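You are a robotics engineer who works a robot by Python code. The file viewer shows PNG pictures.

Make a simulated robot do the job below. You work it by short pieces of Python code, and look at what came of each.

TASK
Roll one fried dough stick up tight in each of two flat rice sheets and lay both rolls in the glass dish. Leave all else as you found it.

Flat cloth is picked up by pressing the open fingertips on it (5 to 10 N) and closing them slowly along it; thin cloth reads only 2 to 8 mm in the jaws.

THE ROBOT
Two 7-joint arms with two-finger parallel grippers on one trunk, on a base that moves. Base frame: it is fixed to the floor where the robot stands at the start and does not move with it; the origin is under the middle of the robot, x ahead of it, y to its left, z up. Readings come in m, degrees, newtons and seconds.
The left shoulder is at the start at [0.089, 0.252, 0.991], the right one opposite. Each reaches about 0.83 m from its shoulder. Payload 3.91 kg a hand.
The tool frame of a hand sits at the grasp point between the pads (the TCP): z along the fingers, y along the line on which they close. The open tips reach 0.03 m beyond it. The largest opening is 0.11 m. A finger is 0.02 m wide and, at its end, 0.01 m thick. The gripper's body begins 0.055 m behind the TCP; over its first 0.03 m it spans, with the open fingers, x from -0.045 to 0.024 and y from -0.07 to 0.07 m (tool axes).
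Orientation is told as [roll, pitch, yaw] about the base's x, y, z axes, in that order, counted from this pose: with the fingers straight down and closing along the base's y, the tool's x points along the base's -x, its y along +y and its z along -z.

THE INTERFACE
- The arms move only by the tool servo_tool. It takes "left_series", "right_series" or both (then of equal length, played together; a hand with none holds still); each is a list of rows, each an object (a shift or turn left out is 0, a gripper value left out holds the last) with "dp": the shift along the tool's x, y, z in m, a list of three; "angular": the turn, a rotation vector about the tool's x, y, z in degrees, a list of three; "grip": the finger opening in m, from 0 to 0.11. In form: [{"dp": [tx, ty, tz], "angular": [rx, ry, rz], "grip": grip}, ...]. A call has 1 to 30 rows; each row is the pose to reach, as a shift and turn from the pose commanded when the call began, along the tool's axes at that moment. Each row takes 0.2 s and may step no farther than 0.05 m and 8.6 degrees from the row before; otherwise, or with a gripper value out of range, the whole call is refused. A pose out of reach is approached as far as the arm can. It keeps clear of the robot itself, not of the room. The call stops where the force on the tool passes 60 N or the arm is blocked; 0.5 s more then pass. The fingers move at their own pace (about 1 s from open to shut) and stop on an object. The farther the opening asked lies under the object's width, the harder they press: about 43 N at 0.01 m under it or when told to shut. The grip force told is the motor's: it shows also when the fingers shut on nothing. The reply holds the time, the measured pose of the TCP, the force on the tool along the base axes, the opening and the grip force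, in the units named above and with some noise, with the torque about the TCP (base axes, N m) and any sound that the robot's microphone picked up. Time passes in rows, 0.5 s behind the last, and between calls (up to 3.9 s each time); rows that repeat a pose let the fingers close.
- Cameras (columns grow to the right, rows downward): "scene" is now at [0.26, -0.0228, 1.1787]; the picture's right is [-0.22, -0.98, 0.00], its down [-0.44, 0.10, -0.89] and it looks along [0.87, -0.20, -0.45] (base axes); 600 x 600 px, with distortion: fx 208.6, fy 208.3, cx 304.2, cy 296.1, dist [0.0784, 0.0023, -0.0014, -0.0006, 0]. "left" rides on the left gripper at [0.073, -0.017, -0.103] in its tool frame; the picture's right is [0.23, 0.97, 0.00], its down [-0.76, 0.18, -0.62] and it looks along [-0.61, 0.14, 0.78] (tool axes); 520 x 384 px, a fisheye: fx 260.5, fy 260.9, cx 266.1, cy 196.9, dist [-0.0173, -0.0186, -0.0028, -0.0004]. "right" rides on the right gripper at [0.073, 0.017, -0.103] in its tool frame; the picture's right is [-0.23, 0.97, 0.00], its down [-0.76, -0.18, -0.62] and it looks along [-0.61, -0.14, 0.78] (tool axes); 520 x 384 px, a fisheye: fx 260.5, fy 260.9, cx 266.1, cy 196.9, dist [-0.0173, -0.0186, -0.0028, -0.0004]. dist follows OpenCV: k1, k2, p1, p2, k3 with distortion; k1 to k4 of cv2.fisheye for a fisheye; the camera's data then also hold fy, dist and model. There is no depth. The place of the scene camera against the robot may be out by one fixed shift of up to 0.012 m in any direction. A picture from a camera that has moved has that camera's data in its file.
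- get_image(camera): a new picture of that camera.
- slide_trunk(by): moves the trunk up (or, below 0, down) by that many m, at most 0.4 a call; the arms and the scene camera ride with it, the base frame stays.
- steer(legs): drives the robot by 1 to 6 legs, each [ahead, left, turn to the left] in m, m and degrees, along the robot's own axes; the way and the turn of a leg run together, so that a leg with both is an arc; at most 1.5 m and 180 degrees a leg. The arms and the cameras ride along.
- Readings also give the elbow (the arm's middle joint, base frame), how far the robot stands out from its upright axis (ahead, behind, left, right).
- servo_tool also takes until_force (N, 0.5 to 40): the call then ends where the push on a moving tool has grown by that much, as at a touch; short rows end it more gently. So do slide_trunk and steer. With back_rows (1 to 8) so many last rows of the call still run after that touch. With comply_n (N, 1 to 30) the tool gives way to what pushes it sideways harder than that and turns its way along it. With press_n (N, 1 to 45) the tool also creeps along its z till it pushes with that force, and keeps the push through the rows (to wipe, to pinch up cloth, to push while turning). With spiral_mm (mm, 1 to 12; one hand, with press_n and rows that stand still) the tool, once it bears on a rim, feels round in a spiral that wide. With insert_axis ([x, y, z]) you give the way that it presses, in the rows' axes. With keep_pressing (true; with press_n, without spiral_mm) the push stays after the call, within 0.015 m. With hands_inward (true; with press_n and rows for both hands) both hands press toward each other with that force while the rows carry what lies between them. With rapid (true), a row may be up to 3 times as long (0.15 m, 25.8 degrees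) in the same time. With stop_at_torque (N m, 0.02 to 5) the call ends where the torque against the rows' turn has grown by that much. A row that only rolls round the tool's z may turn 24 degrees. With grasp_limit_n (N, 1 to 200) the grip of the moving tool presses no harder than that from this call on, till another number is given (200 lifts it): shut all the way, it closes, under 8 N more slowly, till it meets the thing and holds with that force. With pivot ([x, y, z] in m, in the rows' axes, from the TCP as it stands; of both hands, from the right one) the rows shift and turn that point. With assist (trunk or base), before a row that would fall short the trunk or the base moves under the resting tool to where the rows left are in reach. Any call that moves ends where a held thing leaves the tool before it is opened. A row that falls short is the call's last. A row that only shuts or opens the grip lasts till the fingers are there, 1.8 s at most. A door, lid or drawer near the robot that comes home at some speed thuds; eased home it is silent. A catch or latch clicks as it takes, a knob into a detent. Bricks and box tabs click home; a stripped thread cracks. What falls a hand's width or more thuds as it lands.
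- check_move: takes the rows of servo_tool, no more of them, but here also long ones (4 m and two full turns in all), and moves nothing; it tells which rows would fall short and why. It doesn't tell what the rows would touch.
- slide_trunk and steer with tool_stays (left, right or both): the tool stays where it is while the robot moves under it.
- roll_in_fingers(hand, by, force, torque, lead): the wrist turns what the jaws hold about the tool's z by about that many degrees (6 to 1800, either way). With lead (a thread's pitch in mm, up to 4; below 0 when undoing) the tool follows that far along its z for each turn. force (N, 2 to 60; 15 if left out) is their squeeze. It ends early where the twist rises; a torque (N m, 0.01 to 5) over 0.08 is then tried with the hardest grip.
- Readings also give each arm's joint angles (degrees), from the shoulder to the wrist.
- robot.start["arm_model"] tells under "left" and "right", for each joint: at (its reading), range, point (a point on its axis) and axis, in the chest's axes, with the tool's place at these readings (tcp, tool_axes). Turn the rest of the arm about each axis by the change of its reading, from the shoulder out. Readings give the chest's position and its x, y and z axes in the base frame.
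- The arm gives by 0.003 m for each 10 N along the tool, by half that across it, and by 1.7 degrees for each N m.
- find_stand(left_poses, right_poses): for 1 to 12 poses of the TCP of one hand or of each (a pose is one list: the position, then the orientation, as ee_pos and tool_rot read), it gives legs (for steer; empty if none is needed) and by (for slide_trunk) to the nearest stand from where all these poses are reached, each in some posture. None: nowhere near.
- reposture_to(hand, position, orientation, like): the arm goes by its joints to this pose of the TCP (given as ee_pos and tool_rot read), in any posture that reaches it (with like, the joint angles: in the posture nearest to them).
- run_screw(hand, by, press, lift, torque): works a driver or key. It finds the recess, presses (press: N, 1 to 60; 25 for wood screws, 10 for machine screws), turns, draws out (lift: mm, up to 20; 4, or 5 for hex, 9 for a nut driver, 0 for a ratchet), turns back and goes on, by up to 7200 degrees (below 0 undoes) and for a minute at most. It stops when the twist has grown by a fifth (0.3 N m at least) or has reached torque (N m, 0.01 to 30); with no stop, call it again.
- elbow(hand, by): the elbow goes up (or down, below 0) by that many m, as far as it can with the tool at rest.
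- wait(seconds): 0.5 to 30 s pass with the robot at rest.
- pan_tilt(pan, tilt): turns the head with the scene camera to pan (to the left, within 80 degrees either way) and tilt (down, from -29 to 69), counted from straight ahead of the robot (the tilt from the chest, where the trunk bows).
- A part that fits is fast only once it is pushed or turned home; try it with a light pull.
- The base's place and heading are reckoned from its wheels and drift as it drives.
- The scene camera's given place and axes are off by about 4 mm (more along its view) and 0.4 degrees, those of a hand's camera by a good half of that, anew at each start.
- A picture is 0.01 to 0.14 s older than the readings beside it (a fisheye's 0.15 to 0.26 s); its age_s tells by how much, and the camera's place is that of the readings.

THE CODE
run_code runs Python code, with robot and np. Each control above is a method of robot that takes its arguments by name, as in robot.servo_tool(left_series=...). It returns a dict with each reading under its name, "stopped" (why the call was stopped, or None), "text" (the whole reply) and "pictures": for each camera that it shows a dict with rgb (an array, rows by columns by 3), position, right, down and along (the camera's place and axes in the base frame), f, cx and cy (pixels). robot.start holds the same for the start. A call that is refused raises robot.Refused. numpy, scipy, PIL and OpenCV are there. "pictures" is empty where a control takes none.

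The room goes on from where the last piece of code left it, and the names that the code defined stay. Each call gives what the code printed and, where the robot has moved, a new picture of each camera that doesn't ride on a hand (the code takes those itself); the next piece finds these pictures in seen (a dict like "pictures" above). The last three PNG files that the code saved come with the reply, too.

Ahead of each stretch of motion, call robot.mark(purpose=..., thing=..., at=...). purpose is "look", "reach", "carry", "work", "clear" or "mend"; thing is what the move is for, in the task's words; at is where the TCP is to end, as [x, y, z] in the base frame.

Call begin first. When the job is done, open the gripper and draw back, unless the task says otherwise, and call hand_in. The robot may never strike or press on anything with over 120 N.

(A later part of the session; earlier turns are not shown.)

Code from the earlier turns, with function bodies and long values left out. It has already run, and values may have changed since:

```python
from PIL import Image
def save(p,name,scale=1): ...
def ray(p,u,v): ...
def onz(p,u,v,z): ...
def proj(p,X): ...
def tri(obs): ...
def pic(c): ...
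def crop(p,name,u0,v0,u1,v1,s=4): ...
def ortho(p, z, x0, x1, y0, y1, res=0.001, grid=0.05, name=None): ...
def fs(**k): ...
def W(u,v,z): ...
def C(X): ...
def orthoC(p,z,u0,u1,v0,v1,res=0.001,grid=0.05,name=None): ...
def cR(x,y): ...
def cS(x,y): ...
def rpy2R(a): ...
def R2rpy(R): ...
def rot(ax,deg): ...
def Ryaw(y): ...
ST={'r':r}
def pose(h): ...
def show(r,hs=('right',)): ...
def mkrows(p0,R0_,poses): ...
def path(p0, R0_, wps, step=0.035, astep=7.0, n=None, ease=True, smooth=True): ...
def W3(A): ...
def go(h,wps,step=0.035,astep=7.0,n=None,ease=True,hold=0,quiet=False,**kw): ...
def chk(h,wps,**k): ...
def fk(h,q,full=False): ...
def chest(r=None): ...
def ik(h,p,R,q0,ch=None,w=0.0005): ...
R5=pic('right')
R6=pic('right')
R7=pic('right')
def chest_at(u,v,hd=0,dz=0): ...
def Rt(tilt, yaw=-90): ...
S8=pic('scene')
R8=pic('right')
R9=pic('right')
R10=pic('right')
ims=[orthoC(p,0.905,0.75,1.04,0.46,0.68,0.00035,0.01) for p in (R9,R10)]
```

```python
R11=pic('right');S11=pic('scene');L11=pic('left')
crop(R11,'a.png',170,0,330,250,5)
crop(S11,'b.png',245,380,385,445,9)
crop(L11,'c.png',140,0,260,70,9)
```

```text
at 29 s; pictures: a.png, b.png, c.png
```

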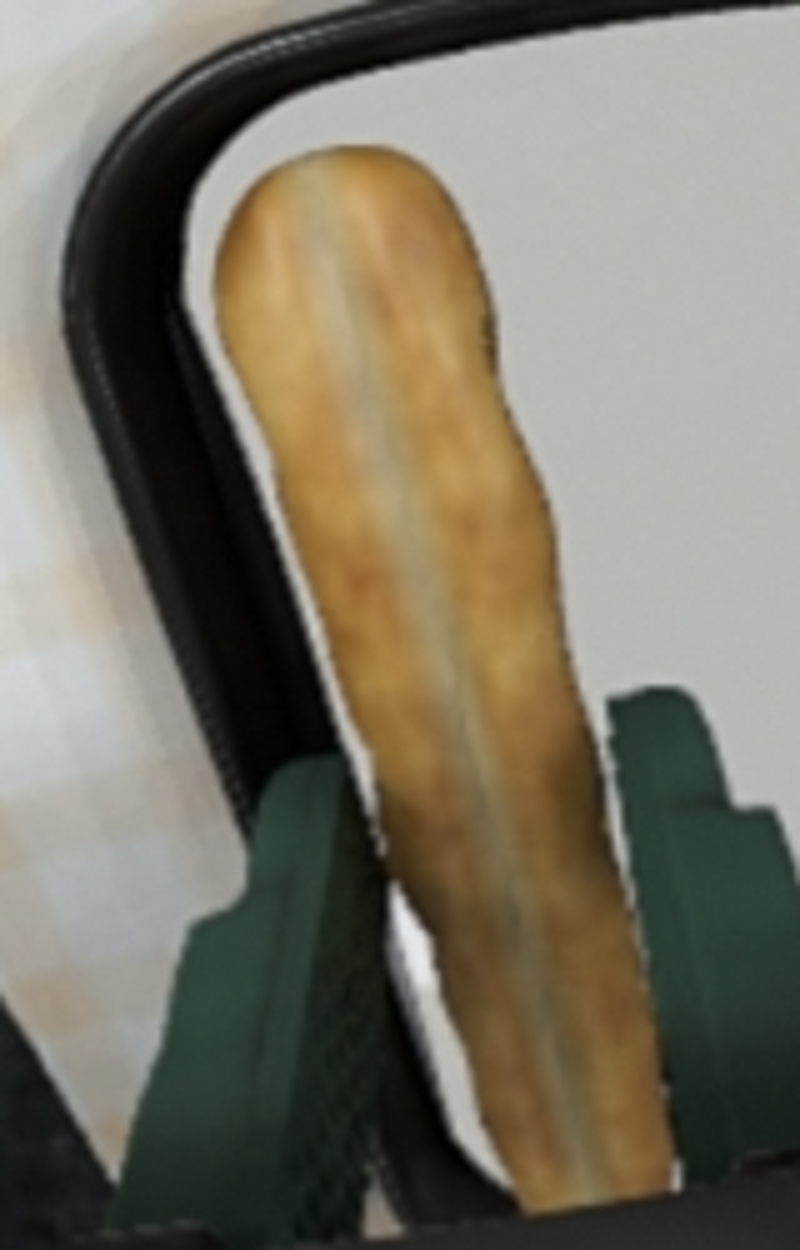

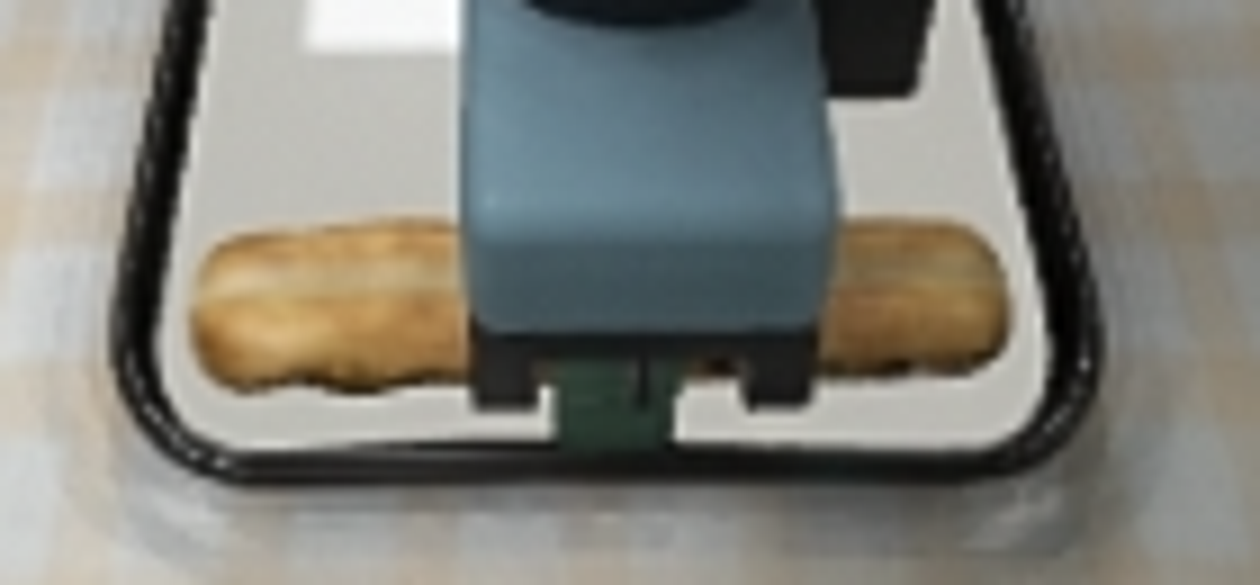

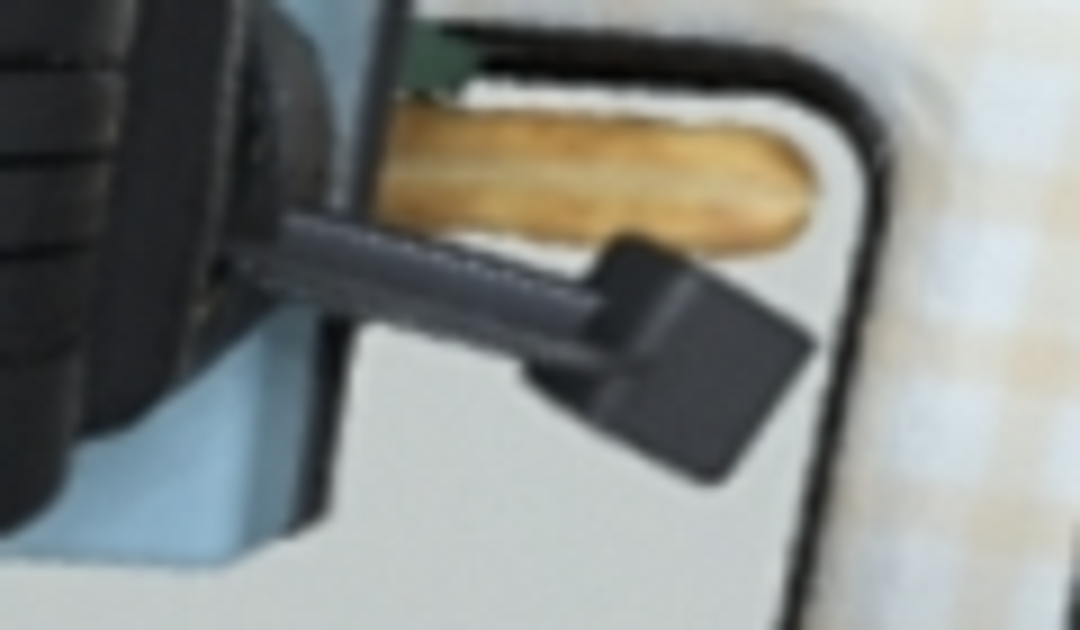

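```python
robot.mark(purpose='reach',thing='fried dough stick on the rice sheet, to roll it',at=W(0.797,0.576,0.972).tolist())
p0,R0_=pose('right');Rv=Ryaw(-90)
ps=[(W(0.805,0.576,0.9444),Rv,0.037),(W(0.8052,0.576,0.9444),Rv,0.037),(W(0.8055,0.576,0.946),Rv,0.037),(W(0.8055,0.576,0.953),Rv,0.037),(W(0.805,0.576,0.963),Rv,0.037),(W(0.803,0.576,0.971),Rv,0.037),(W(0.80,0.576,0.974),Rv,0.008),(W(0.797,0.576,0.974),Rv,0.008)]
r=robot.servo_tool(right_series=mkrows(p0,R0_,ps));ST['r']=r;show(r)
R12=pic('right');S12=pic('scene');L12=pic('left')
save(R12,'a.png',2);crop(S12,'b.png',245,380,385,445,9);crop(L12,'c.png',140,0,260,70,9)
```

```text
t 31.8 stop=None
 right uvz [0.7977 0.5761 0.9731] rot [0.2, -0.3, -77.9] F(uvz) [ 0.9 -0.6  0. ] T [-0.01 -0.02  0.02] gap 0.0191 gf 0.1 q [136.4, 17.2, -96.6, 111.3, -75.7, 83.2, 1.9]
  | right joints allow a turn about the tool's z of: [190.0, -170.0]
at 32 s; pictures: scene, a.png, b.png, c.png
```

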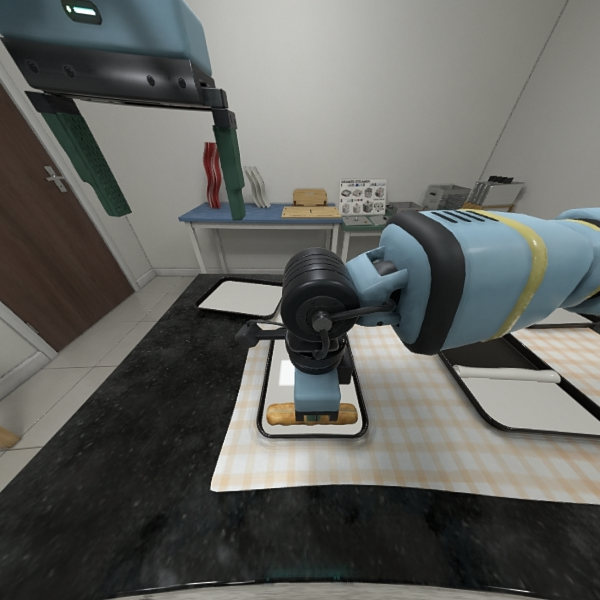

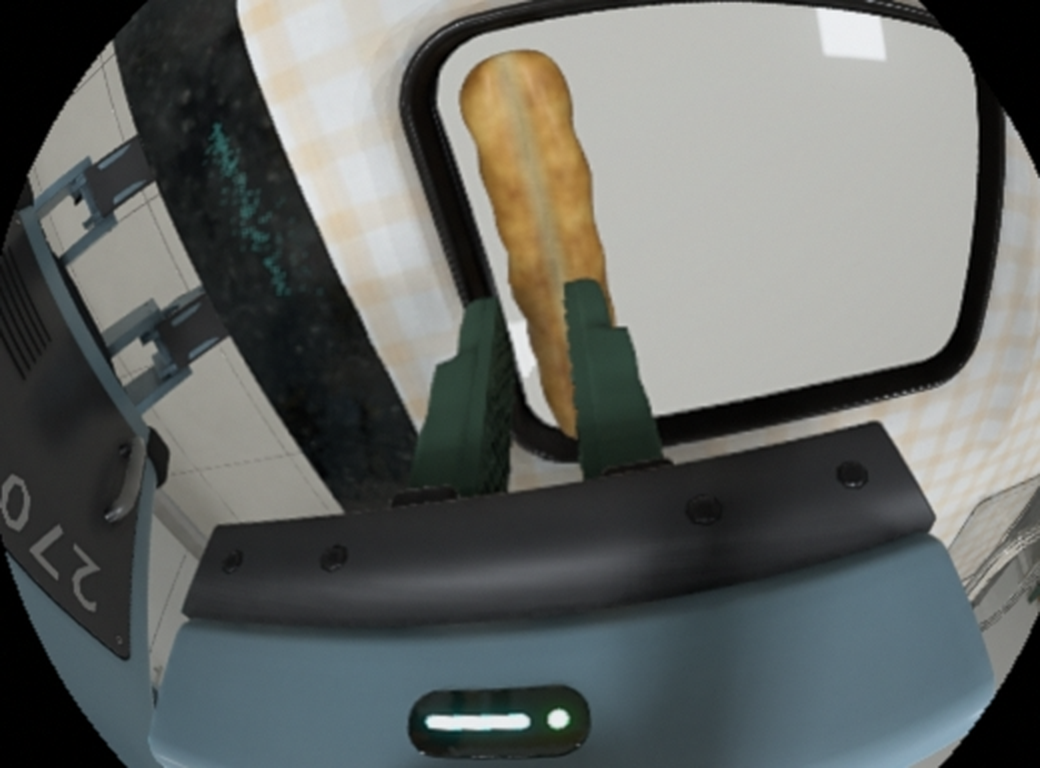

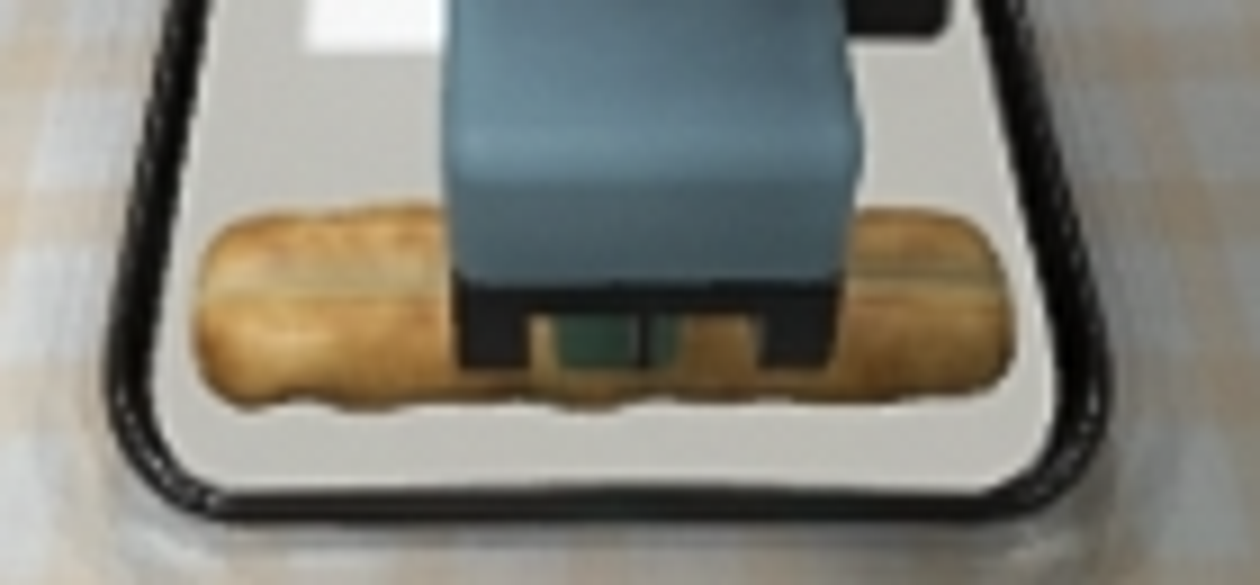

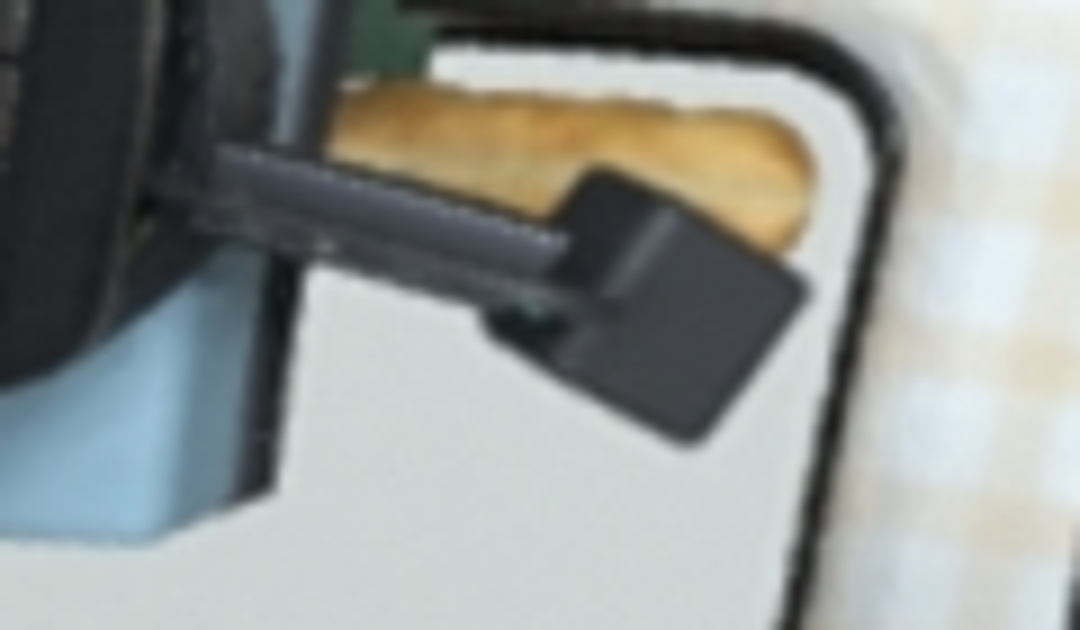

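```python
R12=pic('right')
ims=[orthoC(p,0.905,0.75,1.04,0.46,0.68,0.00035,0.01) for p in (R10,R12)]
Image.fromarray(np.hstack(ims)).save('a.png')
ims=[orthoC(p,0.905,0.75,0.85,0.46,0.68,0.00025,0.01) for p in (S8,S11,S12)]
Image.fromarray(np.vstack(ims)).save('b.png')
```

```text
at 32 s; pictures: a.png, b.png
```

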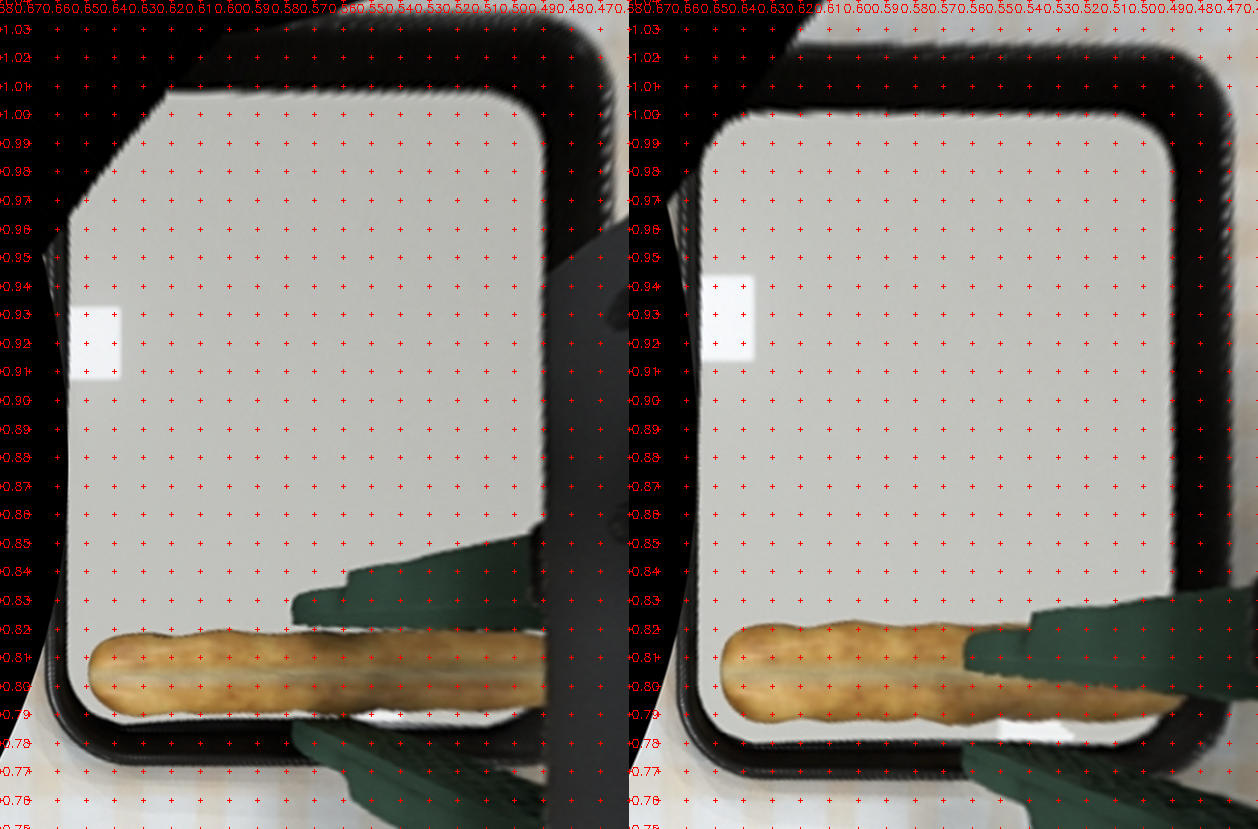

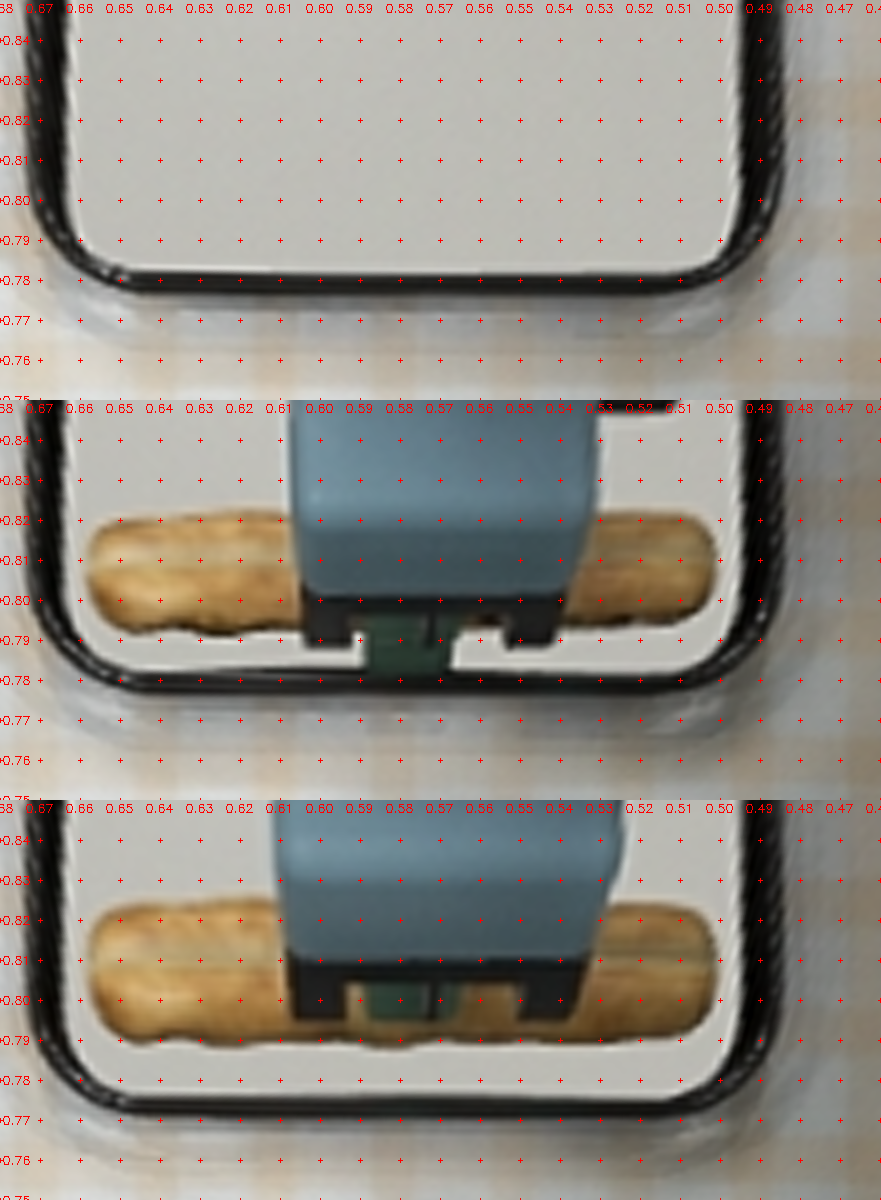

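```python
robot.mark(purpose='work',thing='roll the dough stick up in the rice sheet',at=W(0.84,0.576,0.96).tolist())
go('right',[(W(0.796,0.576,0.968),Rv,0.008),(W(0.796,0.576,0.950),Rv,0.008)],step=0.002,ease=False,until_force=3)
R13=pic('right');save(R13,'a.png',2)
```

```text
t 34.9 stop=stopped in row 12 (right hand): the force on the tool changed by as much as was asked; the commanded pose now lies on the row's line, as far along as the tool got
 right uvz [0.796  0.575  0.9577] rot [-0.1, 0.1, -78.0] F(uvz) [-0.5  0.6  2.3] T [ 0.02 -0.04 -0.02] gap 0.0091 gf 0.1 q [134.6, 17.3, -97.6, 111.9, -77.5, 81.7, 2.3]
  | right joints allow a turn about the tool's z of: [190.0, -170.0]
  | stopped in row 12 (right hand): the force on the tool changed by as much as was asked; the commanded pose now lies on the row's line, as far along as the tool got
at 35 s; pictures: scene, a.png
```

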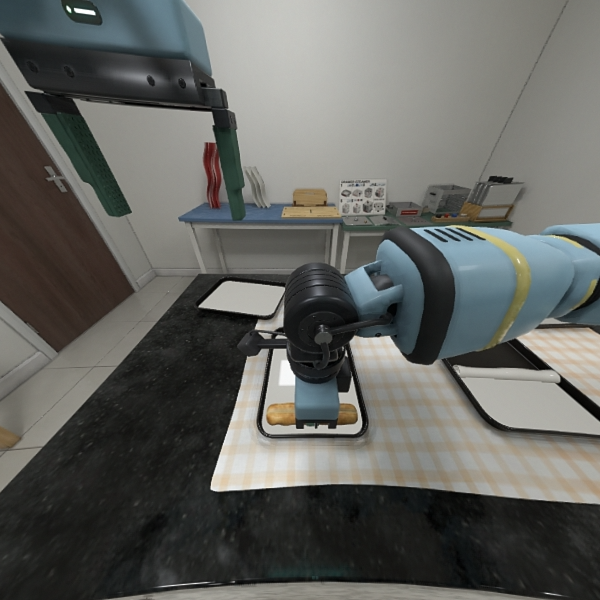

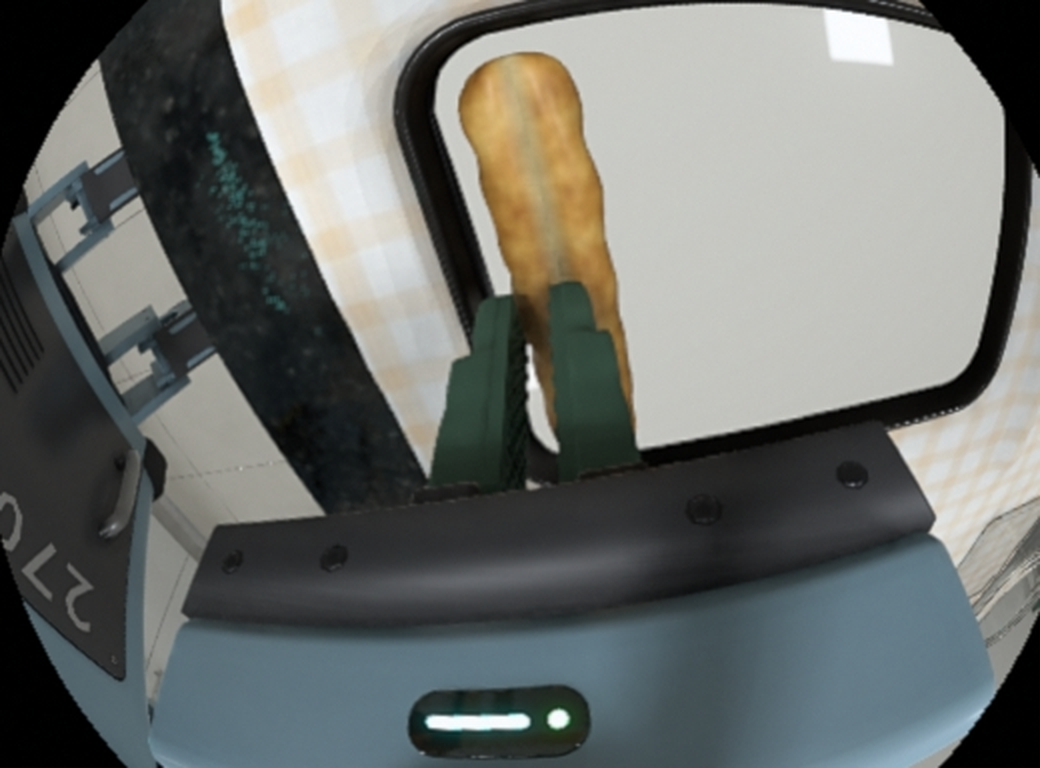

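```python
go('right',[(W(0.824,0.576,0.960),Rv)],step=0.002,ease=False,press_n=4)
R14=pic('right');S14=pic('scene');L14=pic('left')
save(R14,'a.png',2);crop(S14,'b.png',245,370,385,445,9)
```

```text
t 38.3 stop=None
 right uvz [0.8228 0.5765 0.9572] rot [-0.2, -0.2, -77.6] F(uvz) [-1.2 -0.5  5.5] T [-0.    0.04 -0.02] gap 0.009 gf 0.0 q [133.7, 16.6, -97.7, 106.1, -77.6, 83.1, -3.0]
  | right joints allow a turn about the tool's z of: [200.0, -170.0]
at 38 s; pictures: scene, a.png, b.png
```

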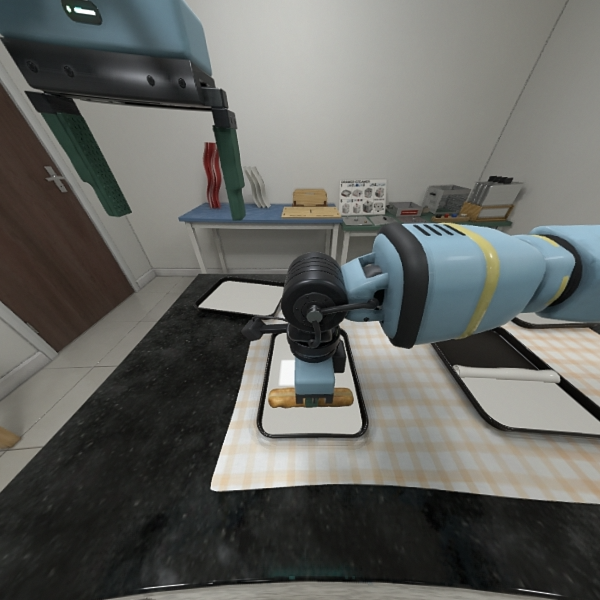

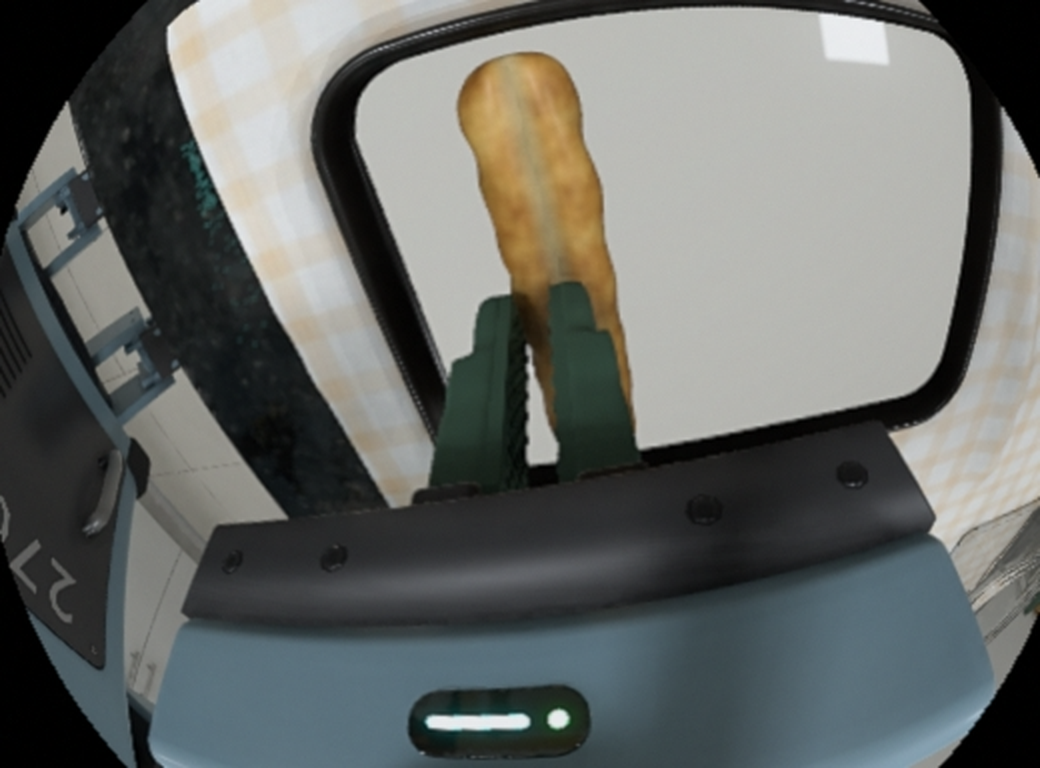

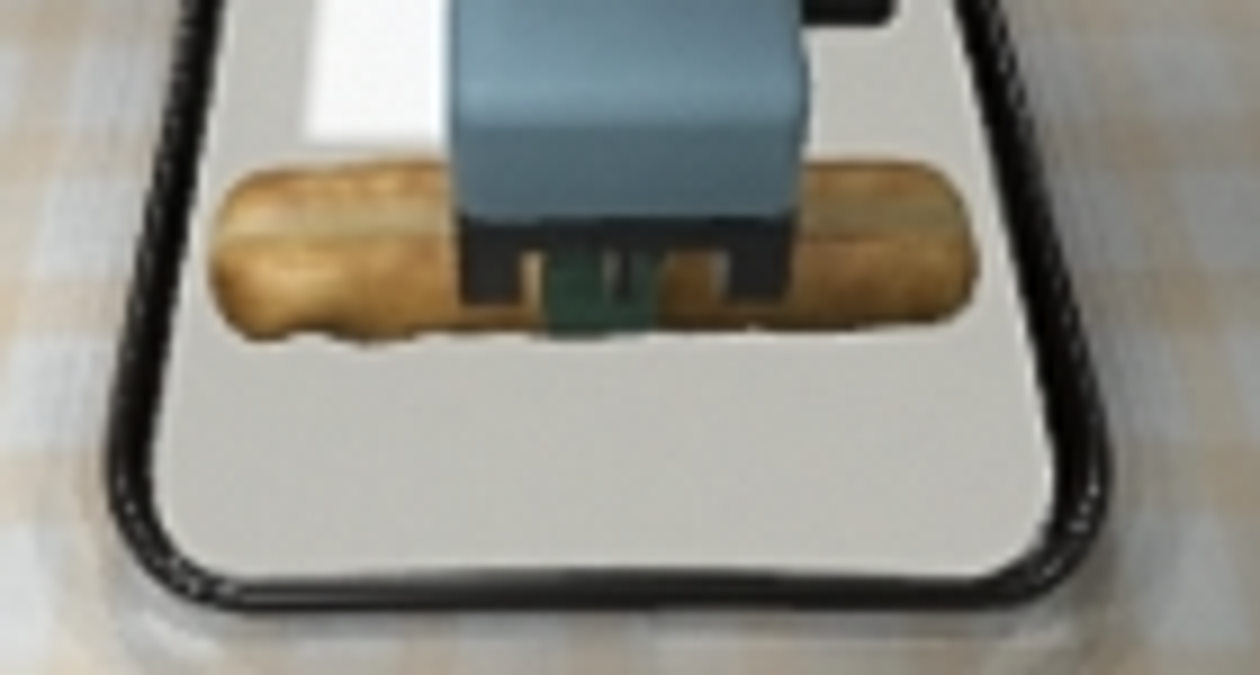

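```python
robot.mark(purpose='work',thing='dough stick to its place on the rice sheet',at=W(0.853,0.576,0.958).tolist())
go('right',[(W(0.853,0.576,0.9582),Rv)],step=0.006,ease=True)
R15=pic('right')
robot.mark(purpose='reach',thing='near edge of the rice sheet',at=W(0.803,0.576,0.937).tolist())
go('right',[(W(0.851,0.576,0.972),Rv,0.008),(W(0.825,0.576,0.975),Rv,0.024),(W(0.805,0.576,0.958),Rv,0.024)],step=0.011)
R16=pic('right');S16=pic('scene');L16=pic('left')
save(R16,'a.png',2);crop(S16,'b.png',245,350,385,445,9)
orthoC(R16,0.905,0.75,0.95,0.46,0.68,0.00022,0.01,'c.png');
```

```text
t 39.8 stop=None
 right uvz [0.8542 0.5762 0.9576] rot [0.1, 0.3, -77.9] F(uvz) [-1.1 -0.6  0.6] T [-0.   -0.01 -0.01] gap 0.0091 gf 0.0 q [132.8, 16.1, -97.8, 100.4, -78.2, 83.6, -7.6]
  | right joints allow a turn about the tool's z of: [210.0, -160.0]
t 41.9 stop=None
 right uvz [0.8049 0.5736 0.959 ] rot [0.2, -0.2, -77.8] F(uvz) [-0.1 -0.2  0.1] T [0.01 0.02 0.  ] gap 0.0241 gf 0.0 q [133.7, 17.3, -96.9, 110.4, -78.4, 83.2, 1.1]
  | right joints allow a turn about the tool's z of: [190.0, -170.0]
at 42 s; pictures: scene, a.png, b.png, c.png
```

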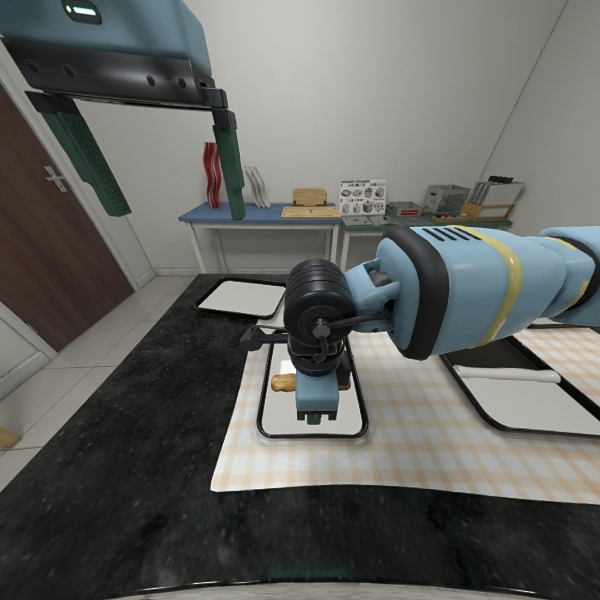

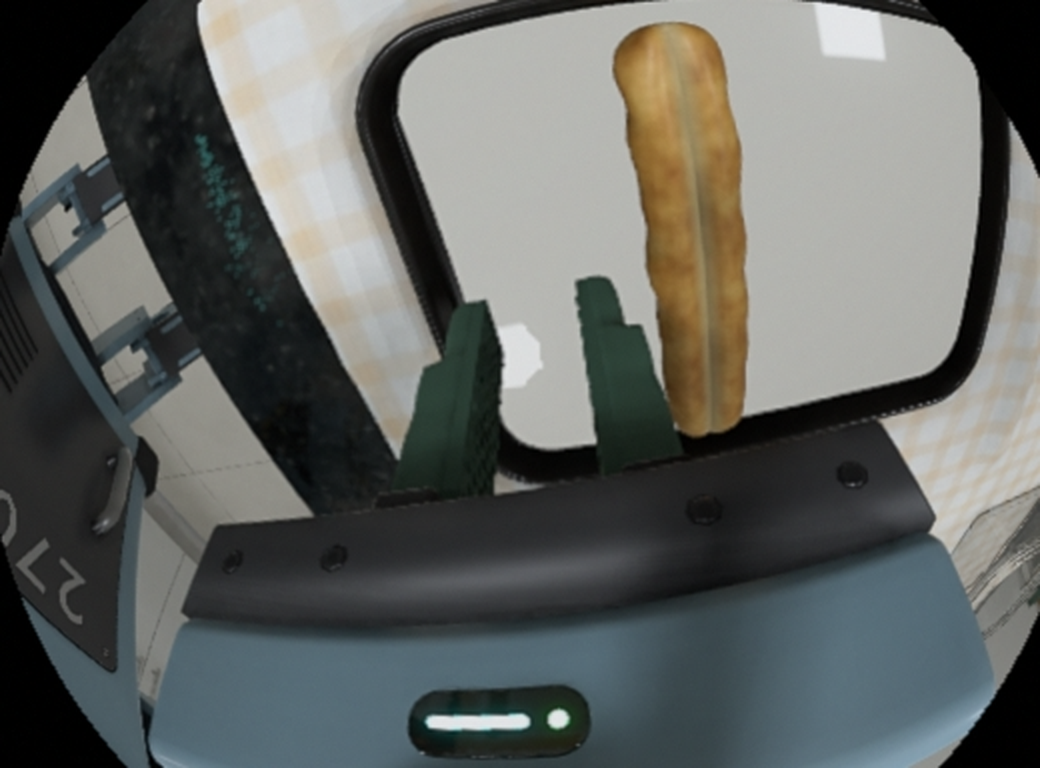

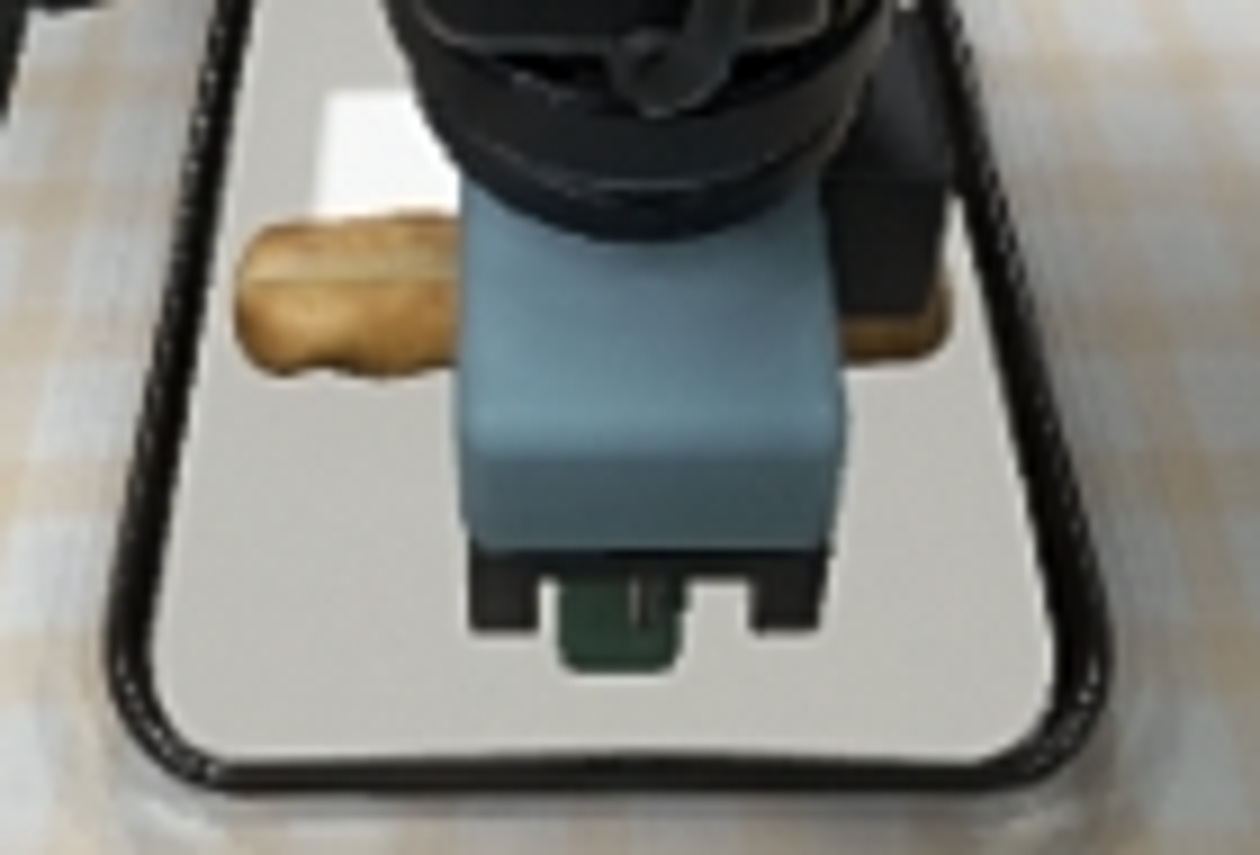

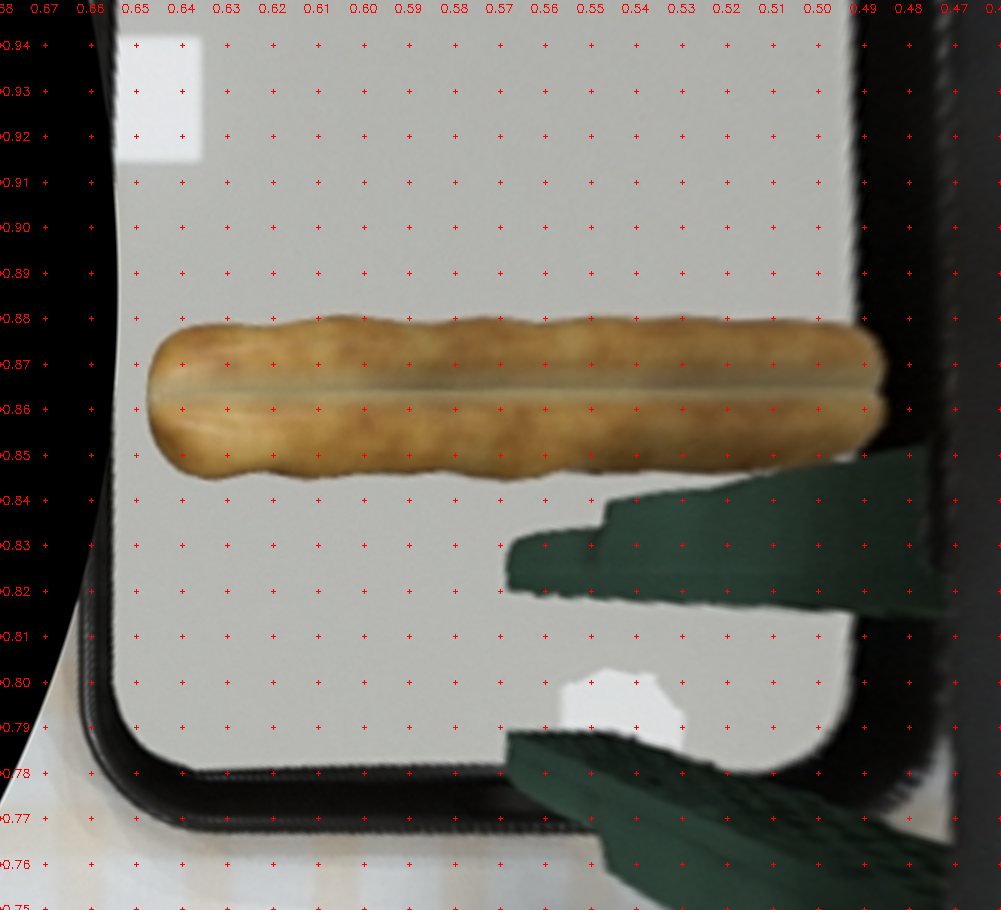

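```python
go('right',[(W(0.8025,0.576,0.945),Rv,0.024),(W(0.8025,0.576,0.929),Rv,0.024)],step=0.003,ease=False,until_force=4)
R17=pic('right');save(R17,'a.png',2)
```

```text
t 44.5 stop=stopped in row 10 (right hand): the force on the tool changed by as much as was asked; the commanded pose now lies on the row's line, as far along as the tool got
 right uvz [0.8007 0.5783 0.9356] rot [-0.2, -0.2, -78.0] F(uvz) [0.6 0.1 0.9] T [-0.   -0.02 -0.03] gap 0.0241 gf 0.0 q [131.4, 16.3, -99.0, 110.6, -80.7, 81.0, 2.2]
  | right joints allow a turn about the tool's z of: [200.0, -170.0]
  | stopped in row 10 (right hand): the force on the tool changed by as much as was asked; the commanded pose now lies on the row's line, as far along as the tool got
at 44 s; pictures: scene, a.png
```

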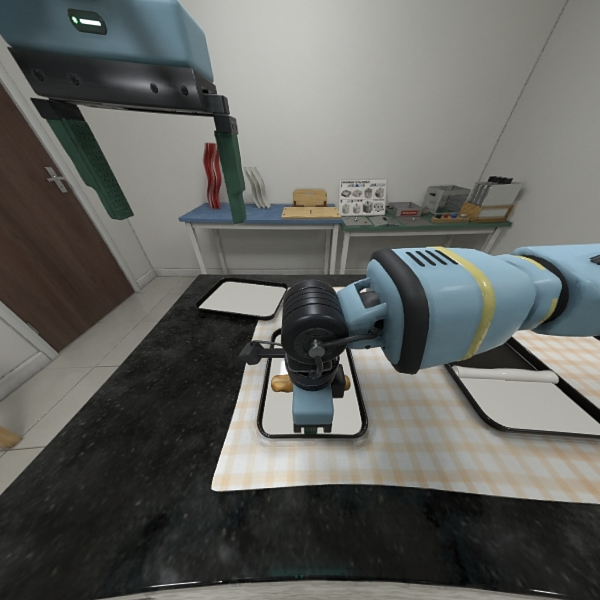

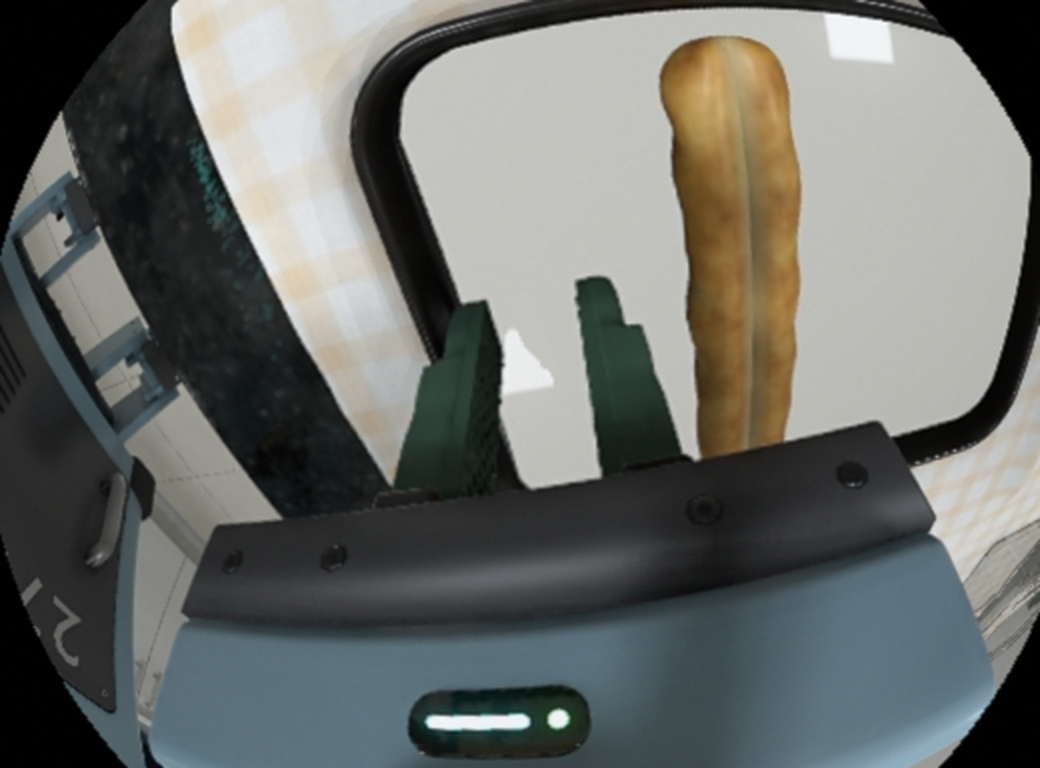

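```python
robot.mark(purpose='work',thing='pinch the edge of the rice sheet',at=W(0.801,0.577,0.935).tolist())
rows=[{'grip':0.024}]*3+[{'grip':g} for g in (0.0205,0.017,0.0135,0.01,0.0065,0.003,0.0,0.0)]
r=robot.servo_tool(right_series=rows,press_n=6);ST['r']=r;show(r)
R18=pic('right');S18=pic('scene');save(R18,'a.png',2);crop(S18,'b.png',245,350,385,445,9)
```

```text
t 47.7 stop=None
 right uvz [0.8003 0.5778 0.9351] rot [-0.4, 0.3, -77.5] F(uvz) [ 0.8 -1.2  5. ] T [-0.03  0.02 -0.02] gap 0.0 gf 33.7 q [131.1, 16.7, -98.9, 110.9, -81.0, 80.7, 1.8]
  | right joints allow a turn about the tool's z of: [200.0, -170.0]
at 48 s; pictures: scene, a.png, b.png
```

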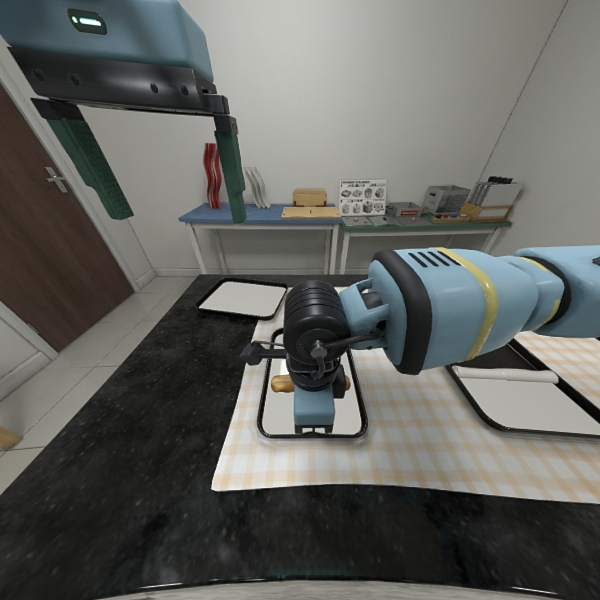

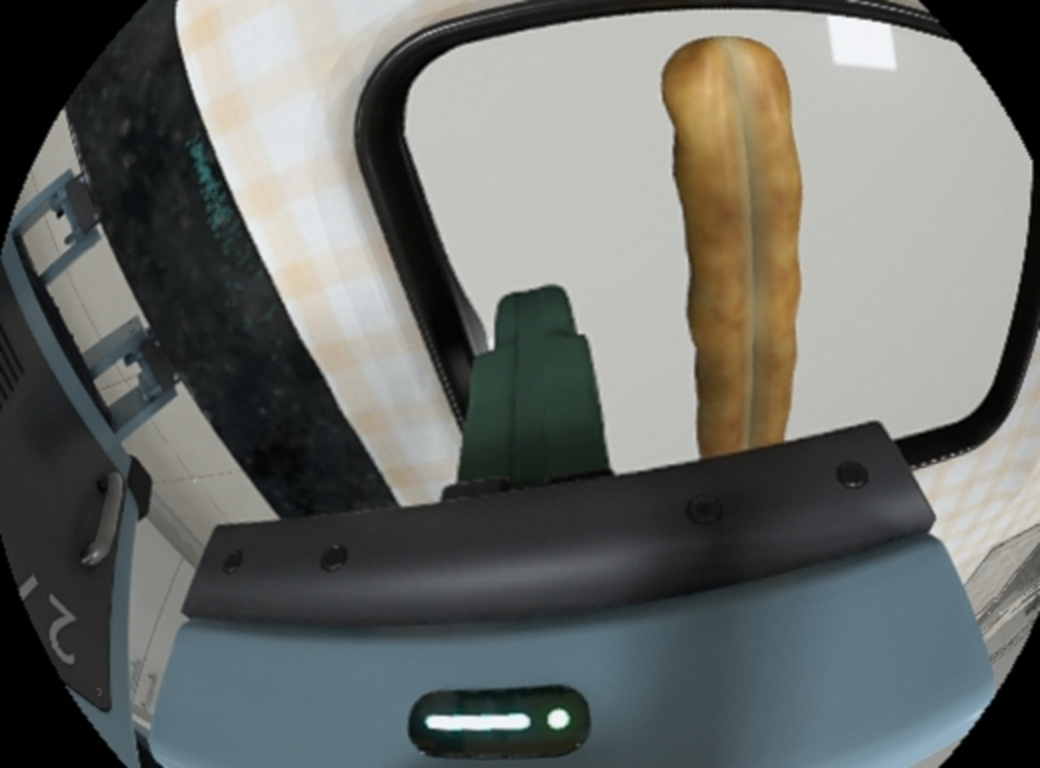

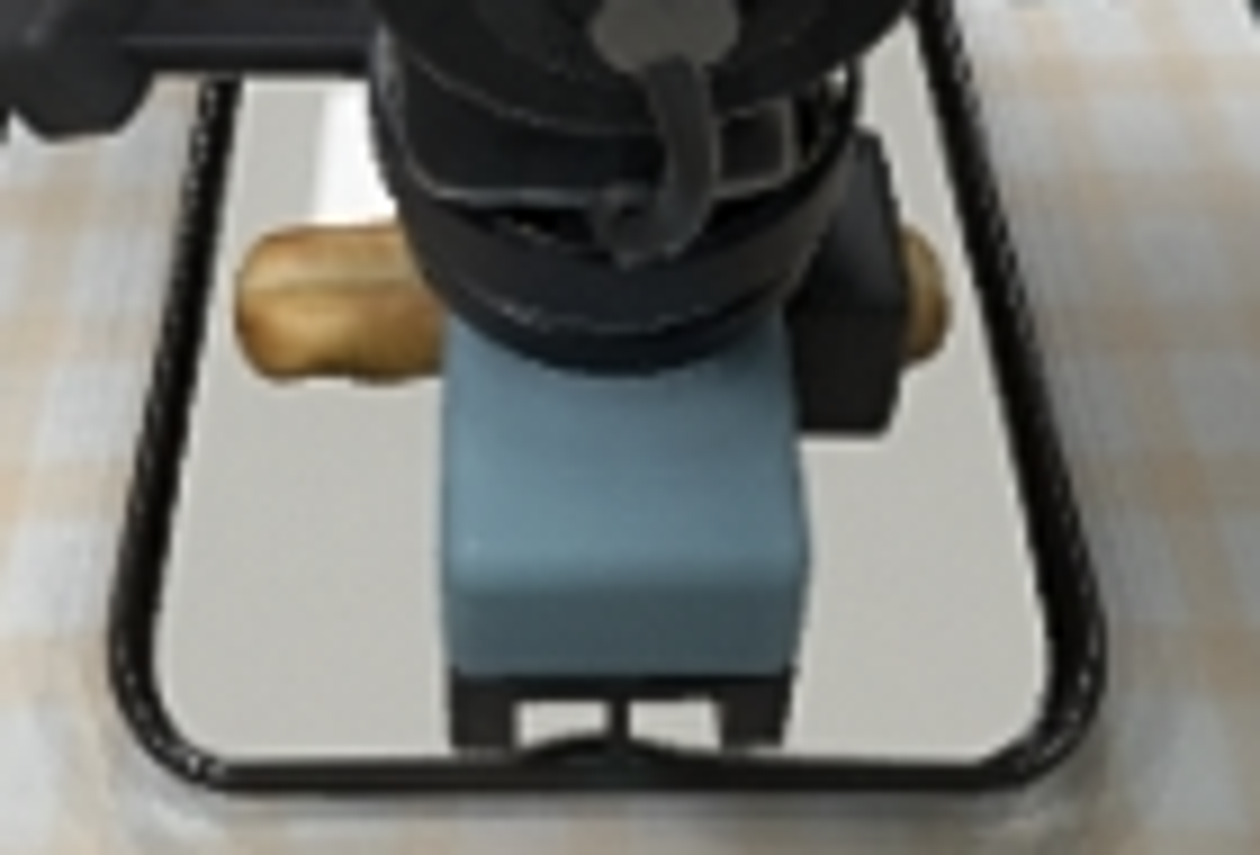

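```python
robot.mark(purpose='work',thing='fold the rice sheet over the dough stick',at=W(0.88,0.577,0.965).tolist())
go('right',[(W(0.802,0.5775,0.945),Rv),(W(0.808,0.5775,0.958),Rv)],step=0.005)
R19=pic('right');S19=pic('scene');save(R19,'a.png',2);crop(S19,'b.png',245,350,385,445,9)
```

```text
t 49.2 stop=None
 right uvz [0.8093 0.5774 0.9555] rot [0.3, 0.0, -77.8] F(uvz) [ 0.5 -0.5 -0.4] T [ 0.03  0.03 -0.02] gap 0.0 gf 33.6 q [132.8, 16.8, -97.2, 109.3, -79.0, 82.9, 0.4]
  | right joints allow a turn about the tool's z of: [190.0, -170.0]
at 49 s; pictures: scene, a.png, b.png
```

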